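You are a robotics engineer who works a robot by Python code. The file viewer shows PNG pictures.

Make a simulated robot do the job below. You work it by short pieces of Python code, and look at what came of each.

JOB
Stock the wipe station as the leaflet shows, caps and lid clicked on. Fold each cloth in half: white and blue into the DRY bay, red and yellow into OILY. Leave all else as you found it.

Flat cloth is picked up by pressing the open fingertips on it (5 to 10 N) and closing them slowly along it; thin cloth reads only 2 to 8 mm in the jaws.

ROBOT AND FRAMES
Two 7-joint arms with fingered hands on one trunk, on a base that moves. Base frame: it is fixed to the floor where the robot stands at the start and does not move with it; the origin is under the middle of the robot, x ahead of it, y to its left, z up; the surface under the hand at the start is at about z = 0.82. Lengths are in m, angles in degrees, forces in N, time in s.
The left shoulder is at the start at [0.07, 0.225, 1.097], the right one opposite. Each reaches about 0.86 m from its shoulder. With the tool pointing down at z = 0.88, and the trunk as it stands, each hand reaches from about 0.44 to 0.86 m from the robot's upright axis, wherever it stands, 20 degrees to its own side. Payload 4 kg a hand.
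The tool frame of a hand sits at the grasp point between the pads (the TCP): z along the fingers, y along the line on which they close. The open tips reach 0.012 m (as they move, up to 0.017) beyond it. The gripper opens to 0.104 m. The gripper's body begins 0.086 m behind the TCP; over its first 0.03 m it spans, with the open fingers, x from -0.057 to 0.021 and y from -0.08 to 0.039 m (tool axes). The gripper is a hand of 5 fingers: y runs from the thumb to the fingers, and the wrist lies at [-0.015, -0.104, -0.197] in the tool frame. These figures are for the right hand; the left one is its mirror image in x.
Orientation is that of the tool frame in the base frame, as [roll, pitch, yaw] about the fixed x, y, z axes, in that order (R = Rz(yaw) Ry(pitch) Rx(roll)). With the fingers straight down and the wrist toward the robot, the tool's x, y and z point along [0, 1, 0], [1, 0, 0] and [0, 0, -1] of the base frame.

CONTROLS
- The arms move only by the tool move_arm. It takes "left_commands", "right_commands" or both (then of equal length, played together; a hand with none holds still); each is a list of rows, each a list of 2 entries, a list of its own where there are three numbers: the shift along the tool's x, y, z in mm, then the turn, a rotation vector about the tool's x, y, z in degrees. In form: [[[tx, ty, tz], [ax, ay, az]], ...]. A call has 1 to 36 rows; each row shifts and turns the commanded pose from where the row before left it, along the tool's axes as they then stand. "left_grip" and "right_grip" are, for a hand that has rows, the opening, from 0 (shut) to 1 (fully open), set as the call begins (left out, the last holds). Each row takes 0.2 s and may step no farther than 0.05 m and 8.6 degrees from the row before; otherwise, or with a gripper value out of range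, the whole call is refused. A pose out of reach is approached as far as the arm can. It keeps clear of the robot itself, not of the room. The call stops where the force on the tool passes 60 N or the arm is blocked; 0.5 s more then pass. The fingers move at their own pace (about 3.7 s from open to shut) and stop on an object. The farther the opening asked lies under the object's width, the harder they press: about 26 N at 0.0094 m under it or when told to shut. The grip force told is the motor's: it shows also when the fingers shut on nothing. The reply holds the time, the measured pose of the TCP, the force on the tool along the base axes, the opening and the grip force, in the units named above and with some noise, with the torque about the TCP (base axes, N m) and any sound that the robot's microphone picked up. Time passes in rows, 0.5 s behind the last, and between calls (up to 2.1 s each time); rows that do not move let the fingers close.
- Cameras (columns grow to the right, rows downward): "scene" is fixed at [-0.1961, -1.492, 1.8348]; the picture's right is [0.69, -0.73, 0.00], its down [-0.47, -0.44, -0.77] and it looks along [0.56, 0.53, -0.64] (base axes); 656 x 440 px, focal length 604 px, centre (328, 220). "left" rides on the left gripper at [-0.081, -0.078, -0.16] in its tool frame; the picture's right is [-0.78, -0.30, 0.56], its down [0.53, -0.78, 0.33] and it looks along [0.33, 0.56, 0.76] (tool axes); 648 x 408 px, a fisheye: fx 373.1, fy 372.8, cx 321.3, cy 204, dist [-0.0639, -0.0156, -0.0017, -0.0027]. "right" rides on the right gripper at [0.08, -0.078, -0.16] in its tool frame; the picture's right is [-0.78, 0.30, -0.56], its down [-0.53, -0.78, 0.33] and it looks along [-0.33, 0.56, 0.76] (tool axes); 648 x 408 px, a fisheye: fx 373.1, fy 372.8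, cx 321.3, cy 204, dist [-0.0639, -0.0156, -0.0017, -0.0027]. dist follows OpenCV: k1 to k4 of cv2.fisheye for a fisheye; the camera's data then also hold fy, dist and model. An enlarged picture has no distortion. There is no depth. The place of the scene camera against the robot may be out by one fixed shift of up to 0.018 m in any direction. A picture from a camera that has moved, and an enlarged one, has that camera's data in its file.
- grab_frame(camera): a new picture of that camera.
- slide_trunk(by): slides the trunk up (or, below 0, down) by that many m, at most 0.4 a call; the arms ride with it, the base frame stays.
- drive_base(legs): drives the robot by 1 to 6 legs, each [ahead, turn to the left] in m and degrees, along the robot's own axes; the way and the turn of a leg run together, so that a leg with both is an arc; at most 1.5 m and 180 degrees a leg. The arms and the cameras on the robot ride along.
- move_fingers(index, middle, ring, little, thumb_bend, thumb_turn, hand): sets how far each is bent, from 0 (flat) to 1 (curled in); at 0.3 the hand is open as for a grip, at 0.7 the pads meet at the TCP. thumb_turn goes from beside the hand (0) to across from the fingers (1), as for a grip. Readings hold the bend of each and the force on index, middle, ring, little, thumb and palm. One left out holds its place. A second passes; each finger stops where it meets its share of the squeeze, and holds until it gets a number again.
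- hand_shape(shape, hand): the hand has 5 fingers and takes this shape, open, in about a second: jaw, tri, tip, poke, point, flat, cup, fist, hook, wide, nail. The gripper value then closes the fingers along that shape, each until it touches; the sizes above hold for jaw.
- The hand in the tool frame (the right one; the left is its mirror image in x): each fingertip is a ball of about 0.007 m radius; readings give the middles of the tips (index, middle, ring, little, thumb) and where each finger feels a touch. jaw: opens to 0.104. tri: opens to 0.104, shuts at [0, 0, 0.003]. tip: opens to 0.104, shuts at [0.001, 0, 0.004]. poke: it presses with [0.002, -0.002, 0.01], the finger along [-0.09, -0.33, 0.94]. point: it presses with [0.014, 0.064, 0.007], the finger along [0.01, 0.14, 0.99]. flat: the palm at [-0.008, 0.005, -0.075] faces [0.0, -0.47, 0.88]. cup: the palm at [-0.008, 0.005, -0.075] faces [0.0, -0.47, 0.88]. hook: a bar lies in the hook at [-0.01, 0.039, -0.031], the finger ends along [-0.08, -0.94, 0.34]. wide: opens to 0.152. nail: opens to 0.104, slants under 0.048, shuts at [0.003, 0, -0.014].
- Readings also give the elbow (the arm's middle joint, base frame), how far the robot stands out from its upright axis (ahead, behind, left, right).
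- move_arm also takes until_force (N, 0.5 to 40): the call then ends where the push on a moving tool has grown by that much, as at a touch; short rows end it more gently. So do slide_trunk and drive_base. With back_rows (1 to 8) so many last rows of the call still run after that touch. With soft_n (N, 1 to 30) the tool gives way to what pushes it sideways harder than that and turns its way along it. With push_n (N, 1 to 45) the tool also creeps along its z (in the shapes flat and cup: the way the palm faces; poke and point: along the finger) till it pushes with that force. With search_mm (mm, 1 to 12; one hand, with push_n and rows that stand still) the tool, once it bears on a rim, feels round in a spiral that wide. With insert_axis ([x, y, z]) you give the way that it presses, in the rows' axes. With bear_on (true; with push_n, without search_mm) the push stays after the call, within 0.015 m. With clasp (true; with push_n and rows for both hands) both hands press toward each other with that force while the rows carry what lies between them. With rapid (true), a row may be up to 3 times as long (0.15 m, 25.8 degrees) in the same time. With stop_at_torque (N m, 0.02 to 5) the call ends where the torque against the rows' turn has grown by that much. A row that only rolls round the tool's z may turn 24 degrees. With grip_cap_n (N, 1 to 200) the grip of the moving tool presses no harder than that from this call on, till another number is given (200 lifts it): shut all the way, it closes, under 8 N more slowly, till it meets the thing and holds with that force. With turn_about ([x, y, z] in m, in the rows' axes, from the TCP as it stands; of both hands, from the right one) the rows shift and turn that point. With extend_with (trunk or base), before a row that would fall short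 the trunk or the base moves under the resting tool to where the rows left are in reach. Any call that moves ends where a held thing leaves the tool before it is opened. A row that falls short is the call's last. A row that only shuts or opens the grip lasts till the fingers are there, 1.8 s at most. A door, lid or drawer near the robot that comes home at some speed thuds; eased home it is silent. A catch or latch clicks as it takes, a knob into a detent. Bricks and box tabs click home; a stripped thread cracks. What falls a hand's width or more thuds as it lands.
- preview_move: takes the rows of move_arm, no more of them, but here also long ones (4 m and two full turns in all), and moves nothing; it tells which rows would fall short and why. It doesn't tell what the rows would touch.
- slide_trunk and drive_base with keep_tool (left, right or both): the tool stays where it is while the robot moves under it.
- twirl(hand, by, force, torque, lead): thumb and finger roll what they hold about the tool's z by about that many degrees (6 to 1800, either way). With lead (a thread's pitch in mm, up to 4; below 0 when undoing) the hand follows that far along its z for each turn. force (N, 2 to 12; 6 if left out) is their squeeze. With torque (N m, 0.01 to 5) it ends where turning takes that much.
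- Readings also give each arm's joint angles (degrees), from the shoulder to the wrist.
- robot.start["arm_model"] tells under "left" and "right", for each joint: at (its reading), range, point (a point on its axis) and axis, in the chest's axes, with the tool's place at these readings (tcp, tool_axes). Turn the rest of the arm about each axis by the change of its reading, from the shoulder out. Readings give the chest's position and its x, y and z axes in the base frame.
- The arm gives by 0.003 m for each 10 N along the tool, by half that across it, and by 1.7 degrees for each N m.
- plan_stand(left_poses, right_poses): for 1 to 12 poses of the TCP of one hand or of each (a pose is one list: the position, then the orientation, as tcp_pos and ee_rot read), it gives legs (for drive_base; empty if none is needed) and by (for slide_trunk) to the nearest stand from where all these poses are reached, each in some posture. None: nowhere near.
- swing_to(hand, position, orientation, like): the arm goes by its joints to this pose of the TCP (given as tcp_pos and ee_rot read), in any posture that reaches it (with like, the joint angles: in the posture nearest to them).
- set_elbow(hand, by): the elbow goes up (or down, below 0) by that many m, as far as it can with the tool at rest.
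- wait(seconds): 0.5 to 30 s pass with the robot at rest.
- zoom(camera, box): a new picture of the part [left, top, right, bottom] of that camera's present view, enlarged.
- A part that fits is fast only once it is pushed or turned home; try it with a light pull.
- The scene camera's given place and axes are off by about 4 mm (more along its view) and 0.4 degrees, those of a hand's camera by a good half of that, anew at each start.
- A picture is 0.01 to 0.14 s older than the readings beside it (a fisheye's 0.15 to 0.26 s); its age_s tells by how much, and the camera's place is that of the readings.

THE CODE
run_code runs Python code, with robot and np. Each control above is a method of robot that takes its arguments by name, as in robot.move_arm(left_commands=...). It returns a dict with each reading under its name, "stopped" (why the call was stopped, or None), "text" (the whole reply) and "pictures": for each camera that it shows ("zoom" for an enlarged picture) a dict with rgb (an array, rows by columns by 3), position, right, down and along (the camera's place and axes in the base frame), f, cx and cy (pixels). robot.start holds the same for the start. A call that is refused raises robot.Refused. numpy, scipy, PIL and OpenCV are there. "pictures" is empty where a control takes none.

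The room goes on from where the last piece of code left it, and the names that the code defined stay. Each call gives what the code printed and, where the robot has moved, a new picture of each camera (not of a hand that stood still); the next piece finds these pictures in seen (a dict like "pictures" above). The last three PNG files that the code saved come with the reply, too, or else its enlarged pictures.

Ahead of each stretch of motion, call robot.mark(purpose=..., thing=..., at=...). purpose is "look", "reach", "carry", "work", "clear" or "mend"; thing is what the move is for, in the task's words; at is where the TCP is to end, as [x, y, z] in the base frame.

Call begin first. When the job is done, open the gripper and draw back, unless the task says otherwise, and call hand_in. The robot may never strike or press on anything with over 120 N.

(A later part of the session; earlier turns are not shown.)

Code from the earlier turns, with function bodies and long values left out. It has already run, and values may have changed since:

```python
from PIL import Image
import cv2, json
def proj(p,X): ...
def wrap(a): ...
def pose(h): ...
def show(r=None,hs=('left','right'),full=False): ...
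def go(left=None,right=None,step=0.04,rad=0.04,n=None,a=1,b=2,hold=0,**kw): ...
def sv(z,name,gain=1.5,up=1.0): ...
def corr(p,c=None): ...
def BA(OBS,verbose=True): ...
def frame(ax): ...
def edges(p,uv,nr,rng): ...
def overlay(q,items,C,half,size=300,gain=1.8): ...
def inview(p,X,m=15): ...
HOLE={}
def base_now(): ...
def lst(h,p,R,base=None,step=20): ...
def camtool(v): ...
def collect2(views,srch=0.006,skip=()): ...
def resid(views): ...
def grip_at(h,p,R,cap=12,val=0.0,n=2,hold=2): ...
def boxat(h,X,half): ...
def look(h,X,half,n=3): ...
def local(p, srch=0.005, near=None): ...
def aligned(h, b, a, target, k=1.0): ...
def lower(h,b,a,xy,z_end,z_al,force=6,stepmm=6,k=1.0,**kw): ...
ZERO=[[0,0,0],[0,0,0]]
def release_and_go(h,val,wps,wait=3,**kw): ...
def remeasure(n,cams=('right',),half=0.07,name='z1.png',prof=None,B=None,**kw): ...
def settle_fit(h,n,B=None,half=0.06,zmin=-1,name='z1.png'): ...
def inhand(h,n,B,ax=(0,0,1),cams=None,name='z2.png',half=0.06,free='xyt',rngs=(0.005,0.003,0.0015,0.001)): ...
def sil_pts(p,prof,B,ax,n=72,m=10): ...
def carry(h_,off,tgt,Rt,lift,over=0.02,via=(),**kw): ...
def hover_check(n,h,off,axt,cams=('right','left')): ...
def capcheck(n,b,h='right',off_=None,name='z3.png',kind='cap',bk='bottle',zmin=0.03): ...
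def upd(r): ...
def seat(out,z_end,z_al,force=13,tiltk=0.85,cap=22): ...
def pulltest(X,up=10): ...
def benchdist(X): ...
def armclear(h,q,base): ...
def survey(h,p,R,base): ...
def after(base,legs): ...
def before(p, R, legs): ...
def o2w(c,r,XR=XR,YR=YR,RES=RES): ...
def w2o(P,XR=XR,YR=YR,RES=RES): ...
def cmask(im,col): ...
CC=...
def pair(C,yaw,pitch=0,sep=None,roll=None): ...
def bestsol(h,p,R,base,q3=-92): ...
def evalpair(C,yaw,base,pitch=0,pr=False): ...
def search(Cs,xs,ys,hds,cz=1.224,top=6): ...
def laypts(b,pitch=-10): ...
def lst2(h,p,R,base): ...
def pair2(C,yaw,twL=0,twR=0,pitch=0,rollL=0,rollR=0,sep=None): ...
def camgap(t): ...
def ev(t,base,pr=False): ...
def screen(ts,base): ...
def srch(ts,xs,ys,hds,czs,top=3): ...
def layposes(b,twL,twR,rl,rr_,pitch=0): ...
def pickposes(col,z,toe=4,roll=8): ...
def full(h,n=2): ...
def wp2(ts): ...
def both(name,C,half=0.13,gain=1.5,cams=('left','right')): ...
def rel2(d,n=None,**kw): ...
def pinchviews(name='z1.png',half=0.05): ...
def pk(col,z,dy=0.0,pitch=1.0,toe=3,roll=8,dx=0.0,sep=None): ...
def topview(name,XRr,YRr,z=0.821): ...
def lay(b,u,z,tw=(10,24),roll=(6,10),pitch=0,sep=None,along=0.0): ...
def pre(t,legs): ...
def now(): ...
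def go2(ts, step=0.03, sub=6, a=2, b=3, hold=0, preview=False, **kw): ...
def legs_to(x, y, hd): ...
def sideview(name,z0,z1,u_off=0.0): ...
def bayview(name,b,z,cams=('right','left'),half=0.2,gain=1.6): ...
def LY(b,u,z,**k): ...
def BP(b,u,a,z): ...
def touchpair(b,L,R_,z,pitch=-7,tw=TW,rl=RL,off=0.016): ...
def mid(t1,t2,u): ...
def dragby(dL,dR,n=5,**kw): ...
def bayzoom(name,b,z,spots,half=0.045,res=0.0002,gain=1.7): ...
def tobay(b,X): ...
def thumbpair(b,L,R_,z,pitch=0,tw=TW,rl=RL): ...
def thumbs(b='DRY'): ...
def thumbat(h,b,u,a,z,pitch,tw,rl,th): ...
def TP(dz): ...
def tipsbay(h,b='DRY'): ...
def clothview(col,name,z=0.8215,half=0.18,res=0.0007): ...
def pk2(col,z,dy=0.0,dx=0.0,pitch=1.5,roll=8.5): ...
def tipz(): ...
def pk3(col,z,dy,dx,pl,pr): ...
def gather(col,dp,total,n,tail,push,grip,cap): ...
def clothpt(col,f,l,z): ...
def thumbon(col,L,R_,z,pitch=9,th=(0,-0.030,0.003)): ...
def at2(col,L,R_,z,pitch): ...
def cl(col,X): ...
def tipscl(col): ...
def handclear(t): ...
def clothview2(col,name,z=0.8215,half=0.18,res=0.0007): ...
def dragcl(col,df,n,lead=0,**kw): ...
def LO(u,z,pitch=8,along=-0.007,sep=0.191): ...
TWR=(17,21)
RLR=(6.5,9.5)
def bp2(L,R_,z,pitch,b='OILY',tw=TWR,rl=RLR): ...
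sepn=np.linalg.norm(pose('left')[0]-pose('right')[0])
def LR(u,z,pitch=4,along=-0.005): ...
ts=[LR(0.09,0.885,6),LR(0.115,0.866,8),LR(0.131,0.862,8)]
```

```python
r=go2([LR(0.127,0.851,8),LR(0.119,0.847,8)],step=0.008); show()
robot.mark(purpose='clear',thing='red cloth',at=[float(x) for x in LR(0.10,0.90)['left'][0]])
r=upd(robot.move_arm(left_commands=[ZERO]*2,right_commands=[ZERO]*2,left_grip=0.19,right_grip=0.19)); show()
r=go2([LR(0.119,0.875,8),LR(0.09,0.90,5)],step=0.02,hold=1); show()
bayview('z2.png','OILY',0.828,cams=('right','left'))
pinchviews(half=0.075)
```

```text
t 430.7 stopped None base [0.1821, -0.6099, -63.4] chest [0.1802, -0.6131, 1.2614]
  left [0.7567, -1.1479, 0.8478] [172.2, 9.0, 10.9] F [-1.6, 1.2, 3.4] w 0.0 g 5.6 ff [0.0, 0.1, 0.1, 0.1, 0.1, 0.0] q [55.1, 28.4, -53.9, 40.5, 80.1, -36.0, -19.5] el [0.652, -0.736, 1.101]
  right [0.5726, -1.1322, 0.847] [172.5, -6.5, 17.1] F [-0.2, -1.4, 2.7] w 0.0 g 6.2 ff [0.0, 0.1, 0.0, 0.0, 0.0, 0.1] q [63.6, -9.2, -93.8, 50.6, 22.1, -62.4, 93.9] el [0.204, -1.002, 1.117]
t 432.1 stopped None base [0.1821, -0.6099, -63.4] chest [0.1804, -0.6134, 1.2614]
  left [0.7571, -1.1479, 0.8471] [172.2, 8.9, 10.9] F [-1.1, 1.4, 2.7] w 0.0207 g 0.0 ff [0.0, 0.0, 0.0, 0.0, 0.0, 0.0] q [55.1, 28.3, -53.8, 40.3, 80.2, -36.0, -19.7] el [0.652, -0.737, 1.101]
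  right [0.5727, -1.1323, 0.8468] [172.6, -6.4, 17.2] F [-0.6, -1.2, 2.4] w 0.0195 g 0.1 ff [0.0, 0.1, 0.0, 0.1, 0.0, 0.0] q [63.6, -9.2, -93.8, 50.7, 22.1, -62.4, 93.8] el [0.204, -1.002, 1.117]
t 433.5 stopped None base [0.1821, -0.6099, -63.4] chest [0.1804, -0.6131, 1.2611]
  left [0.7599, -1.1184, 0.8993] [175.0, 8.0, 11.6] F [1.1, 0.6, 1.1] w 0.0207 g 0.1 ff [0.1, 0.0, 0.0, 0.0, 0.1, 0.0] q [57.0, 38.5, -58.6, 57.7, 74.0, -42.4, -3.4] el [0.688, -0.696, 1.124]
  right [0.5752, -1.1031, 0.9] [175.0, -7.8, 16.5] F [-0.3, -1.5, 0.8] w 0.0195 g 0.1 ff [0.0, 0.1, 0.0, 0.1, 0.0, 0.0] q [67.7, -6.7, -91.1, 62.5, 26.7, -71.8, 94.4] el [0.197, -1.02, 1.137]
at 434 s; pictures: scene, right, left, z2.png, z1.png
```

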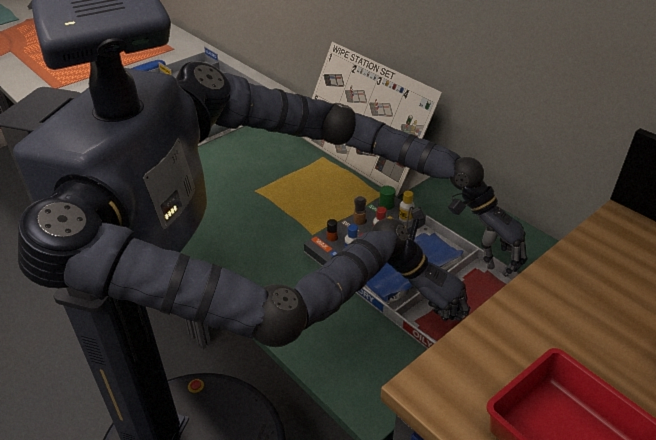

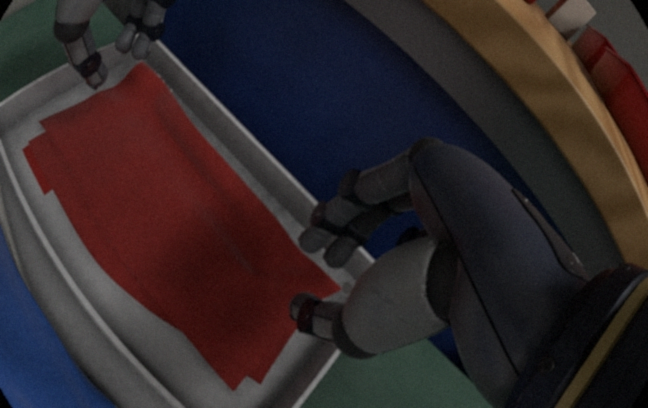

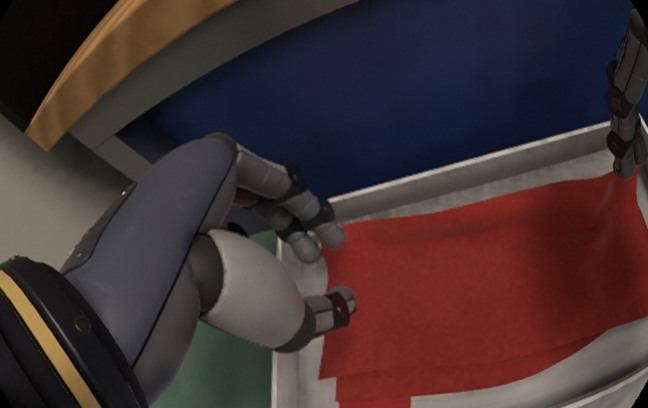

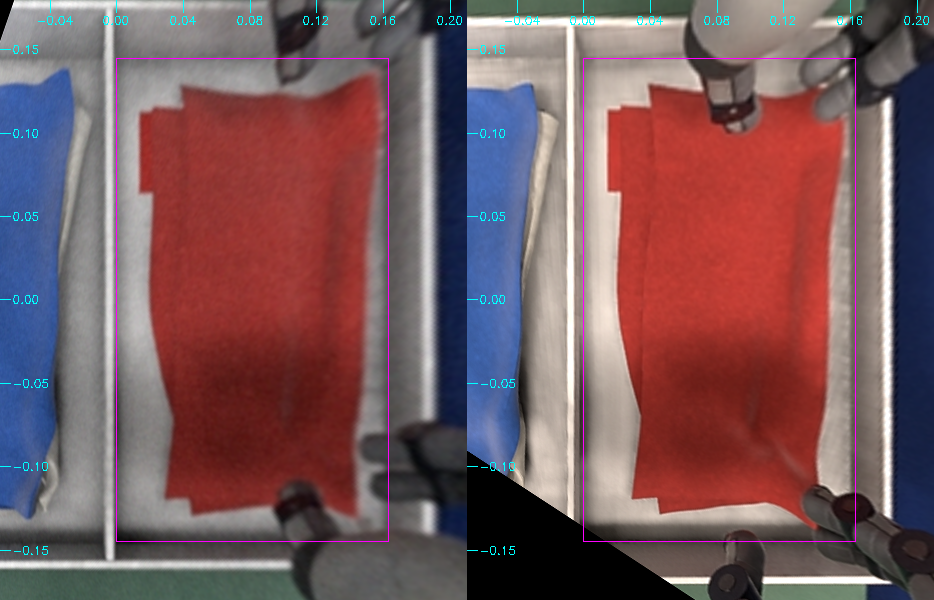

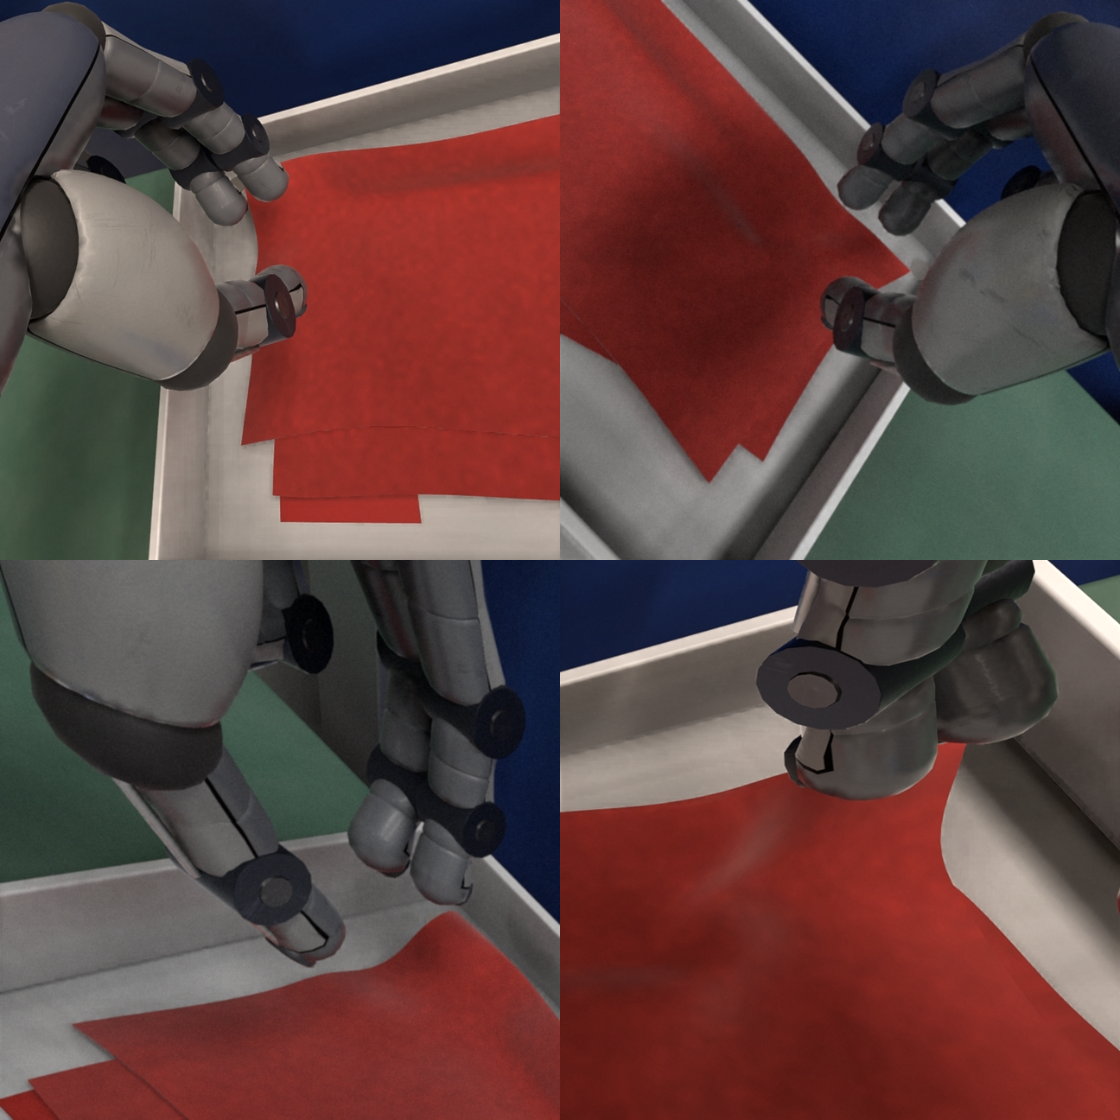

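```python
def at3(col,L,R_,z,pitch,rl=(9.5,8.0),toe=3):
    t=pair2(np.r_[CC[col][0],z],CC[col][1],-toe,toe,pitch,rl[0],rl[1]); return {h:(clothpt(col,f,l,z),t[h][1]) for h,(f,l) in(('left',L),('right',R_))}
YL,YR_=0.104,-0.088
t=at3('yellow',(0.009,YL),(0.009,YR_),0.834,-2); print('camgap',camgap(t))
print({k:cl('yellow',HOLE[k]) for k in('brush','swabs','wax')})
b0=base_now()
for tn in(60,66,72):
    b=after(b0,[[0,tn]]); print(tn,np.round(b,2),[round(float(ev(x,b)),1) for x in(t,at3('yellow',(0,YL),(0,YR_),0.834,4.3),at3('yellow',(-0.03,YL),(-0.03,YR_),0.99,0))])
ev(t,after(b0,[[0,66]]),True)
v=corr(look('scene',HOLE['brush']+[0,0,0.05],0.07,3)); im=np.clip(v['rgb']*2.0,0,255).astype(np.uint8).copy()
for z in(0.90,0.92,0.94):
    q=proj(v,np.array([[HOLE['brush'][0],HOLE['brush'][1],z]]))[0]; cv2.circle(im,(int(q[0]),int(q[1])),3,(0,255,255),-1)
Image.fromarray(im).save('z1.png')
```

```text
camgap 0.08362460966684213
{'brush': array([-0.0217, -0.1846,  0.8508]), 'swabs': array([ 0.0742, -0.1839,  0.8508]), 'wax': array([-0.1176, -0.1853,  0.8508])}
60 [ 0.18 -0.61 -3.46  1.26] [43.8, 45.4, 29.9]
66 [ 0.18 -0.61  2.54  1.26] [44.5, 48.5, 30.6]
72 [ 0.18 -0.61  8.54  1.26] [45.1, 43.2, 25.3]
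    left D=0.500 [  70.   35. -102.   85.   45.  -37.   66.] m44 elbow [ 0.49 -0.2   1.16] [0.77, 0.754, 0.737]
    right D=0.478 [ 62.  29. -93.  91.  29. -60.  88.] m52 elbow [ 0.53 -0.97  1.12] [0.19, 0.195, 0.468]
at 434 s; pictures: z1.png
```

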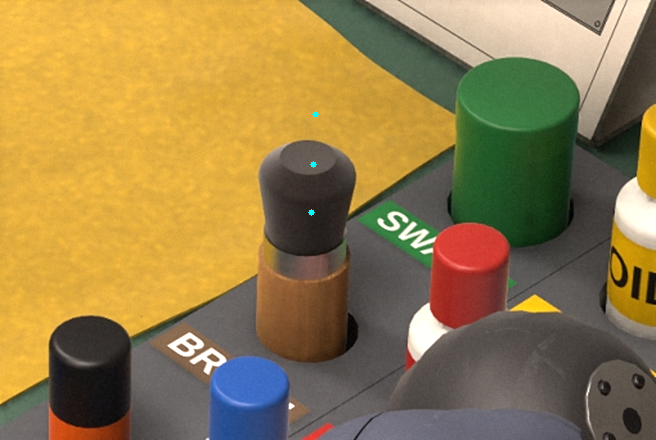

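```python
legs=[[0,62]]
tH=at3('yellow',(-0.04,YL+0.05),(-0.04,YR_+0.05),0.99,-2,rl=(9.5,8.5)); tA=pre(tH,legs); b=base_now()
print([tobay('OILY',tA[h][0]) for h in tA],[round(float(np.linalg.norm(tA[h][0][:2]-np.array(b[:2]))),3) for h in tA],handclear(tA),camgap(tA)); ev(tA,b,True)
t=now(); m=mid(t,tA,0.3); u1={h:(np.r_[m[h][0][:2],0.965],m[h][1]) for h in m}
assert go2([u1,tA],preview=True) and min(handclear(tA))>0.04
robot.mark(purpose='reach',thing='yellow cloth',at=[float(x) for x in clothpt('yellow',0.009,YL,0.834)])
r=go2([u1,tA],step=0.03,left_grip=0.28,right_grip=0.28); show()
assert not r['stopped']
r=upd(robot.drive_base(legs=legs)); show()
```

```text
[array([-0.013, -0.067,  0.99 ]), array([ 0.076, -0.237,  0.99 ])] [0.583, 0.53] [0.159, 0.052] 0.08520718468513558
    left D=0.392 [ 86.  60. -99. 112.  59. -50.  60.] m32 elbow [ 0.74 -0.61  1.25] [0.577, 0.29, 0.19]
    right D=0.422 [ 86.  21. -98. 105.  48. -74.  97.] m39 elbow [ 0.06 -1.1   1.23] [0.221, 0.156, 0.078]
10 rows every row is in reach
t 436.0 stopped None base [0.1821, -0.6099, -63.4] chest [0.1804, -0.6134, 1.2611]
  left [0.6137, -1.0038, 0.9905] [-178.3, 9.7, 20.2] F [-0.8, -0.7, -0.1] w 0.0293 g 0.1 ff [0.0, 0.0, 0.1, 0.0, 0.1, 0.0] q [54.2, 57.0, -59.2, 112.1, 54.0, -65.0, 48.8] el [0.725, -0.602, 1.156]
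  right [0.4364, -1.0777, 0.9903] [-178.1, -8.4, 25.6] F [0.3, 0.0, 1.6] w 0.0265 g 0.0 ff [0.0, 0.0, 0.0, 0.0, 0.0, 0.0] q [73.9, 21.3, -85.0, 105.0, 41.0, -81.9, 87.9] el [0.055, -1.093, 1.176]
t 439.2 stopped None base [0.1798, -0.6121, -1.5] chest [0.1804, -0.6137, 1.2611]
  left [0.7283, -0.4134, 0.9906] [-177.8, 9.6, 82.3] F [0.3, -0.3, 1.9] w 0.0293 g 0.0 ff [0.0, 0.0, 0.0, 0.0, 0.1, 0.1] q [54.4, 56.8, -59.2, 111.8, 54.4, -65.5, 48.4] el [0.426, -0.127, 1.156]
  right [0.7103, -0.6045, 0.9902] [-178.0, -8.4, 87.7] F [0.2, -0.8, 1.9] w 0.0265 g 0.0 ff [0.0, 0.0, 0.0, 0.0, 0.0, 0.0] q [73.9, 21.2, -84.9, 105.0, 41.0, -82.0, 87.8] el [0.545, -0.948, 1.175]
at 439 s; pictures: scene, right, left
```

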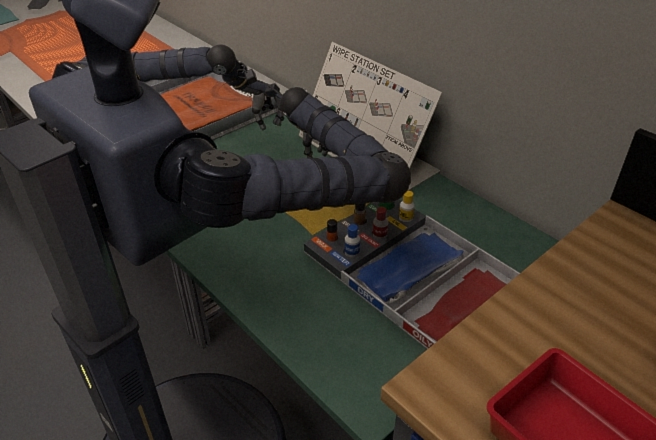

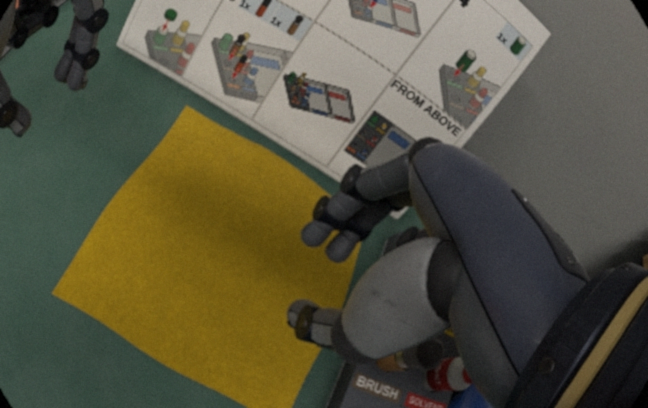

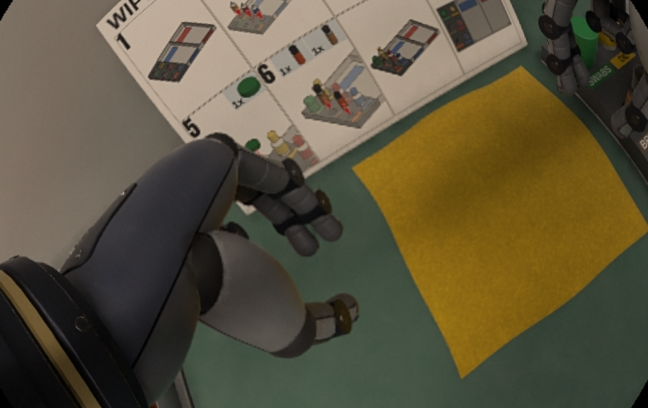

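```python
o=clothview2('yellow','z1.png',half=0.2)
```

```text
right {'L': (0.1244, -0.1234), 'M': (0.1321, -0.122), 'R': (0.0929, -0.1241), 'far': (0.1237, -0.0618), 'mid': (0.1251, -0.0877), 'near': (0.1251, -0.122)}
left {'L': (0.1251, -0.1234), 'M': (0.1328, -0.1227), 'R': (0.1244, -0.1241), 'far': (0.1244, -0.1241), 'mid': (0.1251, -0.1297), 'near': (0.1258, -0.1213)}
at 439 s; pictures: z1.png
```

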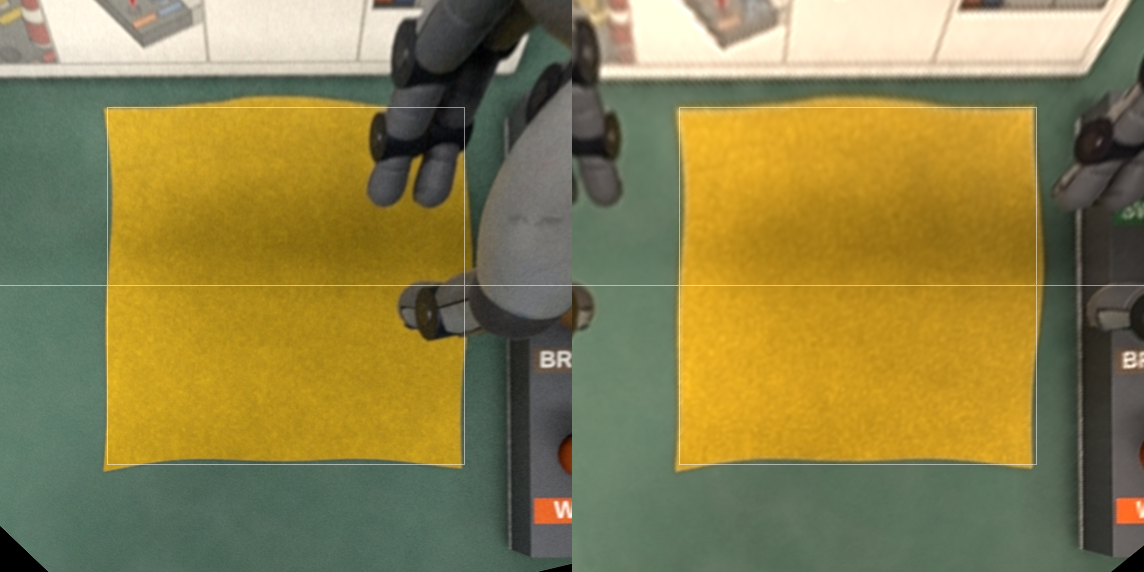

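```python
ts=[at3('yellow',(0.002,YL+0.008),(0.002,YR_+0.008),0.88,-2),at3('yellow',(0.0095,YL),(0.0095,YR_),0.85,-2),at3('yellow',(0.0095,YL),(0.0095,YR_),0.8365,-2)]
assert go2(ts,preview=True)
r=go2(ts,step=0.028,b=4); show()
assert not r['stopped']
robot.mark(purpose='work',thing='yellow cloth',at=[float(x) for x in clothpt('yellow',0.005,YL,0.834)])
r=dragcl('yellow',-0.015,4,lead=6,push_n=6); show(); print(tipz()); print(tipscl('yellow'))
pinchviews(half=0.045); o=clothview('yellow','z2.png')
```

```text
9 rows every row is in reach
t 442.3 stopped None base [0.1799, -0.6121, -1.5] chest [0.1804, -0.6132, 1.2608]
  left [0.773, -0.4671, 0.837] [-177.8, 9.6, 82.3] F [-0.7, -1.1, 1.8] w 0.0293 g 0.1 ff [0.0, 0.0, 0.0, 0.0, 0.1, 0.1] q [46.2, 39.6, -66.5, 88.9, 39.3, -50.8, 48.6] el [0.458, -0.199, 1.083]
  right [0.7554, -0.659, 0.8366] [-177.9, -8.3, 87.3] F [-1.5, -0.7, 2.7] w 0.0265 g 0.0 ff [0.0, 0.1, 0.1, 0.1, 0.0, 0.0] q [61.1, 24.0, -90.4, 87.3, 29.8, -59.9, 83.2] el [0.513, -0.963, 1.111]
t 444.8 stopped None base [0.1799, -0.6121, -1.5] chest [0.1803, -0.6133, 1.2608]
  left [0.7594, -0.4677, 0.835] [-178.3, 9.6, 82.1] F [2.9, -0.7, 3.0] w 0.0296 g 0.1 ff [0.1, 0.1, 0.0, 0.1, 0.1, 0.0] q [44.4, 41.0, -66.2, 92.1, 37.0, -51.0, 50.7] el [0.449, -0.192, 1.08]
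  right [0.7415, -0.6567, 0.8343] [-178.2, -8.3, 87.3] F [2.2, -0.5, 4.2] w 0.0285 g 0.1 ff [0.0, 0.0, 0.0, 0.1, 0.0, 0.0] q [59.9, 24.7, -90.4, 90.1, 27.5, -61.5, 85.0] el [0.508, -0.966, 1.106]
{'left': array([0.8324, 0.8298, 0.8327]), 'right': array([0.8308, 0.8289, 0.8316])}
{'left': [array([0.0174, 0.1098, 0.8298]), array([-0.0261,  0.1033,  0.8327])], 'right': [array([ 0.0177, -0.094 ,  0.8289]), array([-0.0271, -0.0883,  0.8316])]}
right {'L': (0.1114, -0.1238), 'M': (0.1219, -0.1224), 'R': (0.1149, -0.1245), 'far': (0.1268, -0.1014), 'mid': (0.1303, -0.1161), 'near': (0.1268, -0.121)}
left {'L': (0.1114, -0.1238), 'M': (0.1212, -0.1231), 'R': (0.1135, -0.1245), 'far': (0.1149, -0.1217), 'mid': (0.1289, -0.1329), 'near': (0.1261, -0.121)}
at 445 s; pictures: scene, right, left, z1.png, z2.png
```

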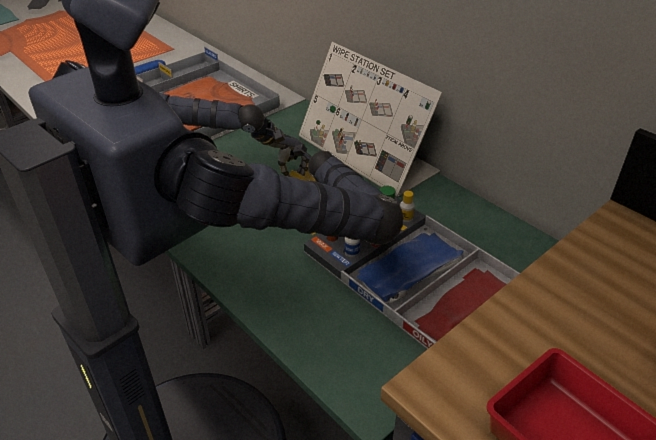

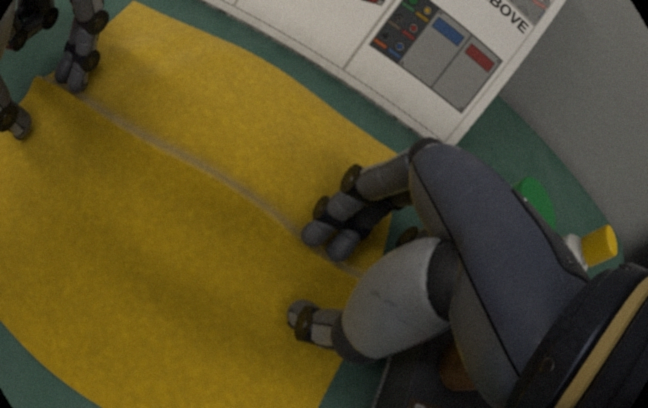

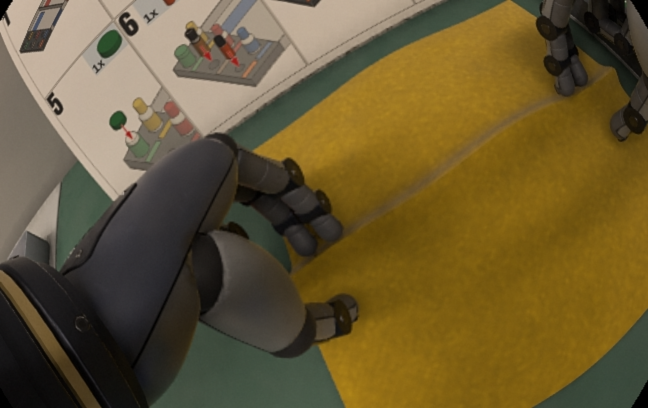

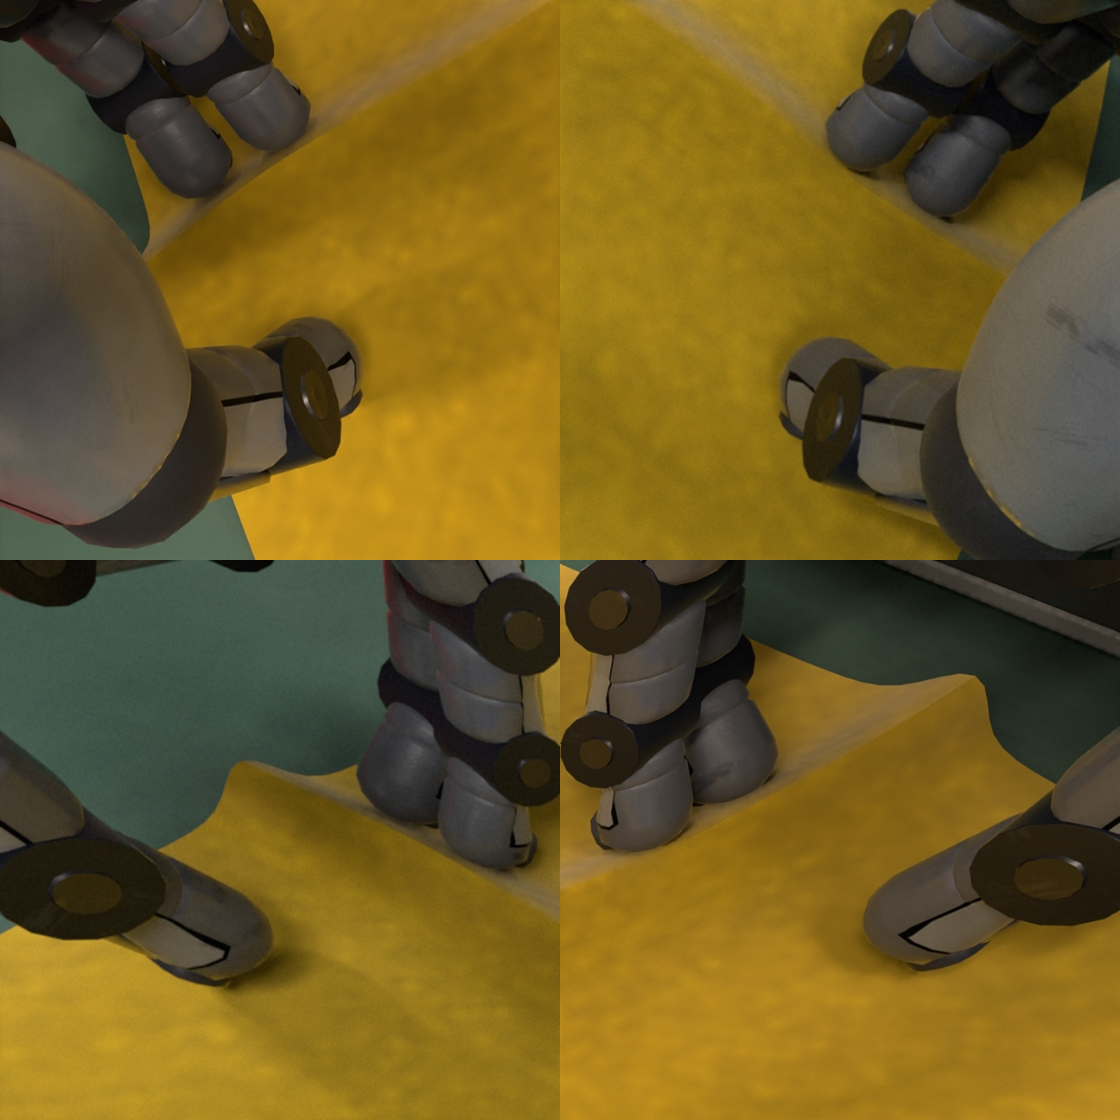

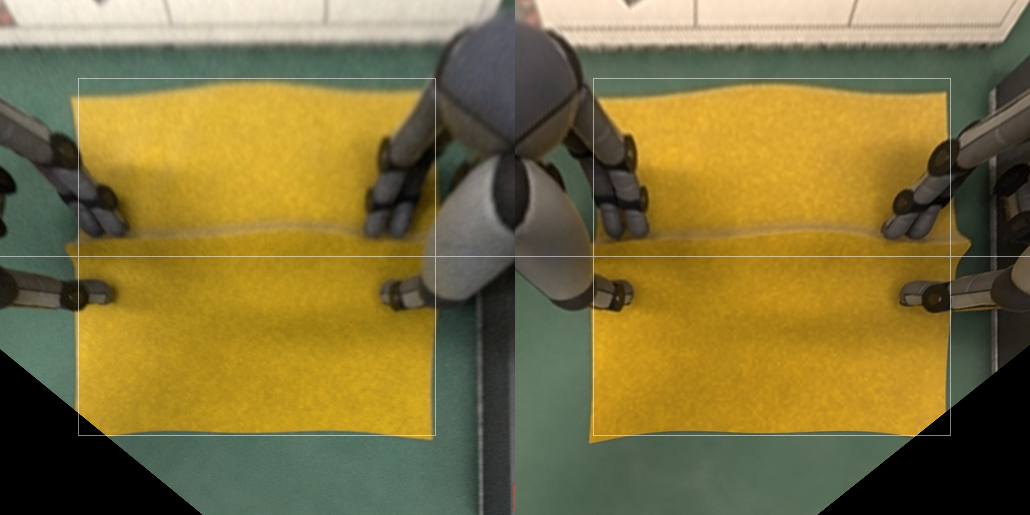

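```python
t=now(); fl={h:cl('yellow',t[h][0]) for h in t}
r=go(**wp2([at3('yellow',(fl['left'][0]-0.001,fl['left'][1]),(fl['right'][0]-0.001,fl['right'][1]),0.835,4.3)]),n=3)
r=upd(robot.move_arm(left_commands=[ZERO]*4,right_commands=[ZERO]*4,push_n=6.5)); print(tipz()); print(tipscl('yellow'))
r=gather('yellow',{'left':-0.6,'right':-0.4},-0.011,5,3,6.5,0.0,13); show(full=True); print(tipz()); print(tipscl('yellow'))
pinchviews(half=0.04); o=clothview('yellow','z2.png')
```

```text
{'left': array([0.8336, 0.8308, 0.8295]), 'right': array([0.8321, 0.8298, 0.8296])}
{'left': [array([0.0162, 0.109 , 0.8308]), array([-0.0284,  0.1035,  0.8295])], 'right': [array([ 0.0157, -0.0947,  0.8298]), array([-0.0282, -0.0878,  0.8296])]}
t 449.6 stopped None base [0.18, -0.6121, -1.5] chest [0.1794, -0.6131, 1.2609]
  left [0.7679, -0.468, 0.8348] [175.2, 9.3, 80.6] F [-1.2, -0.9, 5.6] w 0.0 g 13.1 ff [0.0, 0.0, 0.0, 0.1, 0.0, 0.1] q [41.3, 41.4, -64.8, 93.1, 28.6, -46.1, 53.8] el [0.438, -0.19, 1.071]
   tips [[-0.0086, -0.0026, 0.002], [0.008, -0.0009, 0.0036], [0.0254, -0.0063, -0.0609], [0.0362, -0.0069, -0.0665], [-0.0007, -0.0141, 0.0027]] bend [0.71, 0.72, 0.99, 1.0, 0.64, 1.0] T [0.05, 0.19, -0.05]
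  right [0.7504, -0.6566, 0.8349] [175.4, -7.8, 88.4] F [-0.7, 0.6, 5.0] w 0.0 g 13.6 ff [0.0, 0.0, 0.0, 0.0, 0.0, 0.0] q [58.1, 24.7, -90.7, 90.9, 18.1, -61.3, 88.6] el [0.503, -0.966, 1.098]
   tips [[0.0064, -0.0022, 0.003], [-0.0108, -0.0018, 0.0026], [-0.0253, -0.0065, -0.06], [-0.0362, -0.0082, -0.0662], [-0.0001, -0.0119, 0.002]] bend [0.71, 0.72, 0.98, 0.99, 0.65, 1.0] T [0.18, -0.07, -0.02]
{'left': array([0.834 , 0.8299, 0.8311]), 'right': array([0.8326, 0.8307, 0.832 ])}
{'left': [array([0.0043, 0.1107, 0.8299]), array([-0.0095,  0.103 ,  0.8311])], 'right': [array([ 0.0035, -0.0965,  0.8307]), array([-0.0073, -0.0865,  0.832 ])]}
right {'L': (0.0939, -0.1077), 'M': (0.1086, -0.107), 'R': (0.1002, -0.1063), 'far': (0.0911, -0.1091), 'mid': (0.0981, -0.0923), 'near': (0.1233, -0.1203)}
left {'L': (0.0946, -0.1077), 'M': (0.1086, -0.107), 'R': (0.0995, -0.1063), 'far': (0.0932, -0.1203), 'mid': (0.124, -0.0874), 'near': (0.1275, -0.1154)}
at 450 s; pictures: scene, right, left, z1.png, z2.png
```

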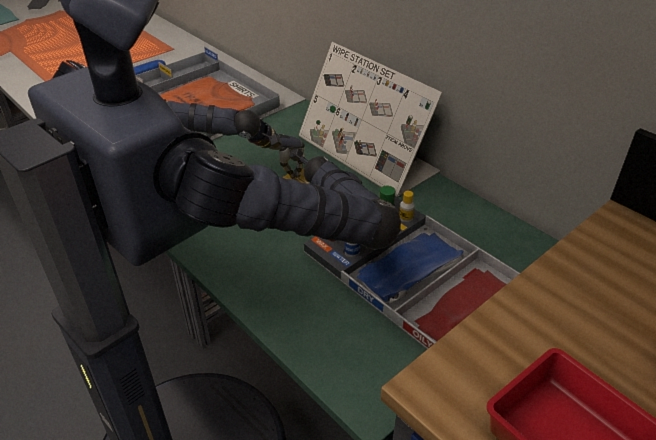

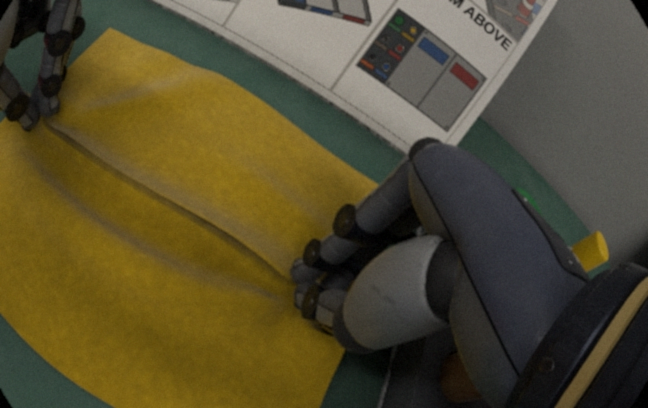

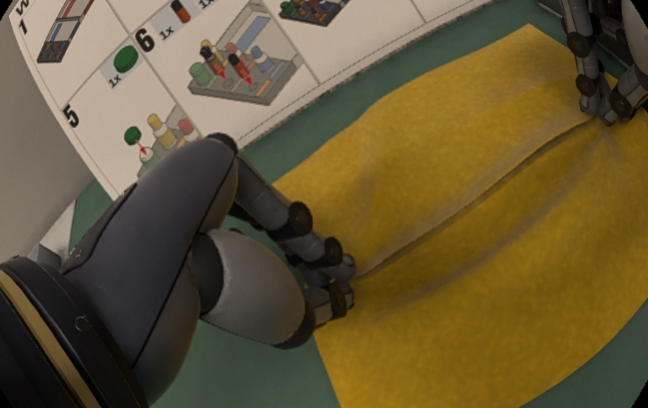

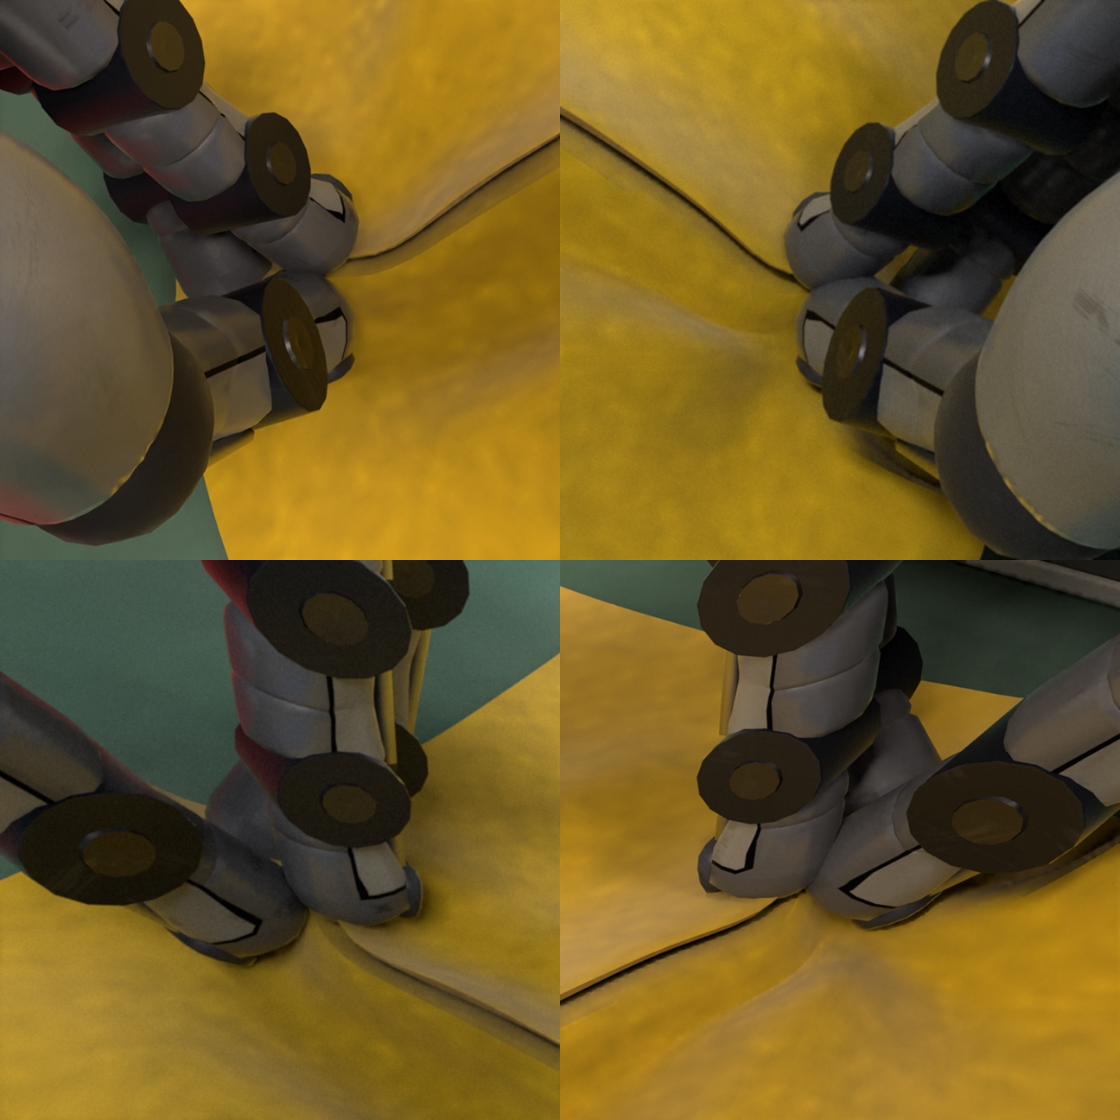

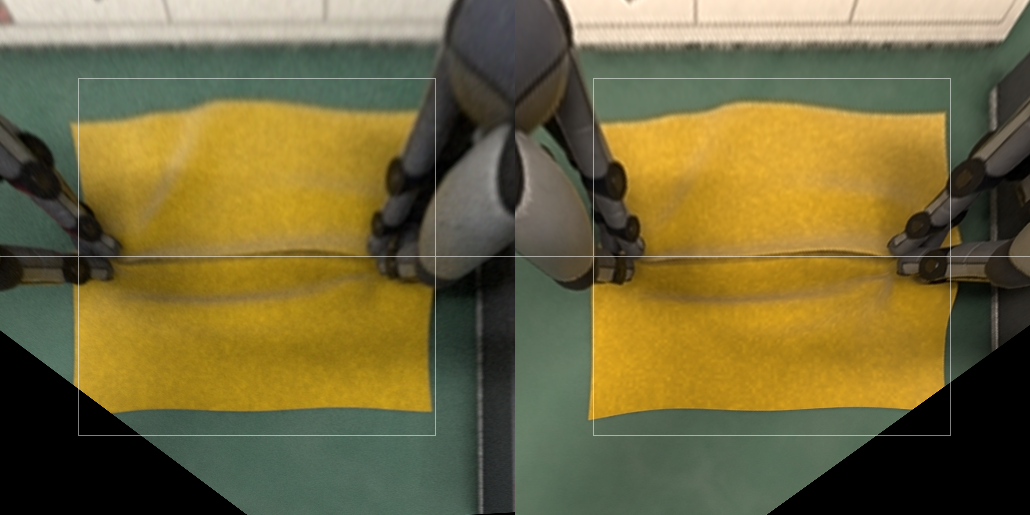

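```python
robot.mark(purpose='carry',thing='yellow cloth',at=[float(x) for x in pose('left')[0]+[0,0,0.015]])
r=rel2(np.array([0,0,0.015]),step=0.006,hold=1); show(full=True)
pinchviews(half=0.05); o=clothview('yellow','z2.png')
```

```text
t 451.2 stopped stopped in row 6 (right hand): the held thing left the tool; the commanded pose is now the measured one base [0.1798, -0.6121, -1.5] chest [0.1804, -0.6132, 1.2608]
  left [0.7678, -0.4678, 0.8468] [175.3, 9.2, 80.7] F [-0.1, 0.3, 1.3] w 0.0 g 13.1 ff [0.1, 0.1, 0.1, 0.0, 0.0, 0.0] q [42.0, 42.1, -64.3, 94.9, 29.6, -47.9, 53.6] el [0.439, -0.187, 1.076]
   tips [[-0.0086, -0.0026, 0.002], [0.0081, -0.0011, 0.0043], [0.0249, -0.0045, -0.0659], [0.0374, -0.0048, -0.0697], [-0.0005, -0.0102, 0.0027]] bend [0.72, 0.72, 1.0, 1.0, 0.67, 1.0] T [-0.07, 0.14, -0.12]
  right [0.7503, -0.6576, 0.8469] [175.5, -7.6, 88.4] F [-0.5, -0.6, -0.7] w 0.0 g 13.4 ff [0.0, 0.1, 0.0, 0.0, 0.0, 0.0] q [59.0, 25.4, -90.0, 92.7, 19.3, -62.9, 87.8] el [0.504, -0.97, 1.103]
   tips [[0.0069, -0.0021, 0.0034], [-0.0103, -0.005, 0.0006], [-0.0251, -0.0044, -0.0644], [-0.037, -0.0059, -0.0699], [-0.0002, -0.0082, 0.0013]] bend [0.71, 0.73, 1.0, 1.0, 0.66, 1.0] T [0.23, -0.11, -0.11]
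right {'L': (0.0939, -0.1077), 'M': (0.1058, -0.107), 'R': (0.0981, -0.1063), 'far': (0.0848, -0.1091), 'mid': (0.1282, -0.0986), 'near': (0.1289, -0.1196)}
left {'L': (0.0946, -0.1077), 'M': (0.1058, -0.107), 'R': (0.0981, -0.1063), 'far': (0.0904, -0.1203), 'mid': (0.1331, -0.1161), 'near': (0.1282, -0.1196)}
at 452 s; pictures: scene, right, left, z1.png, z2.png
```

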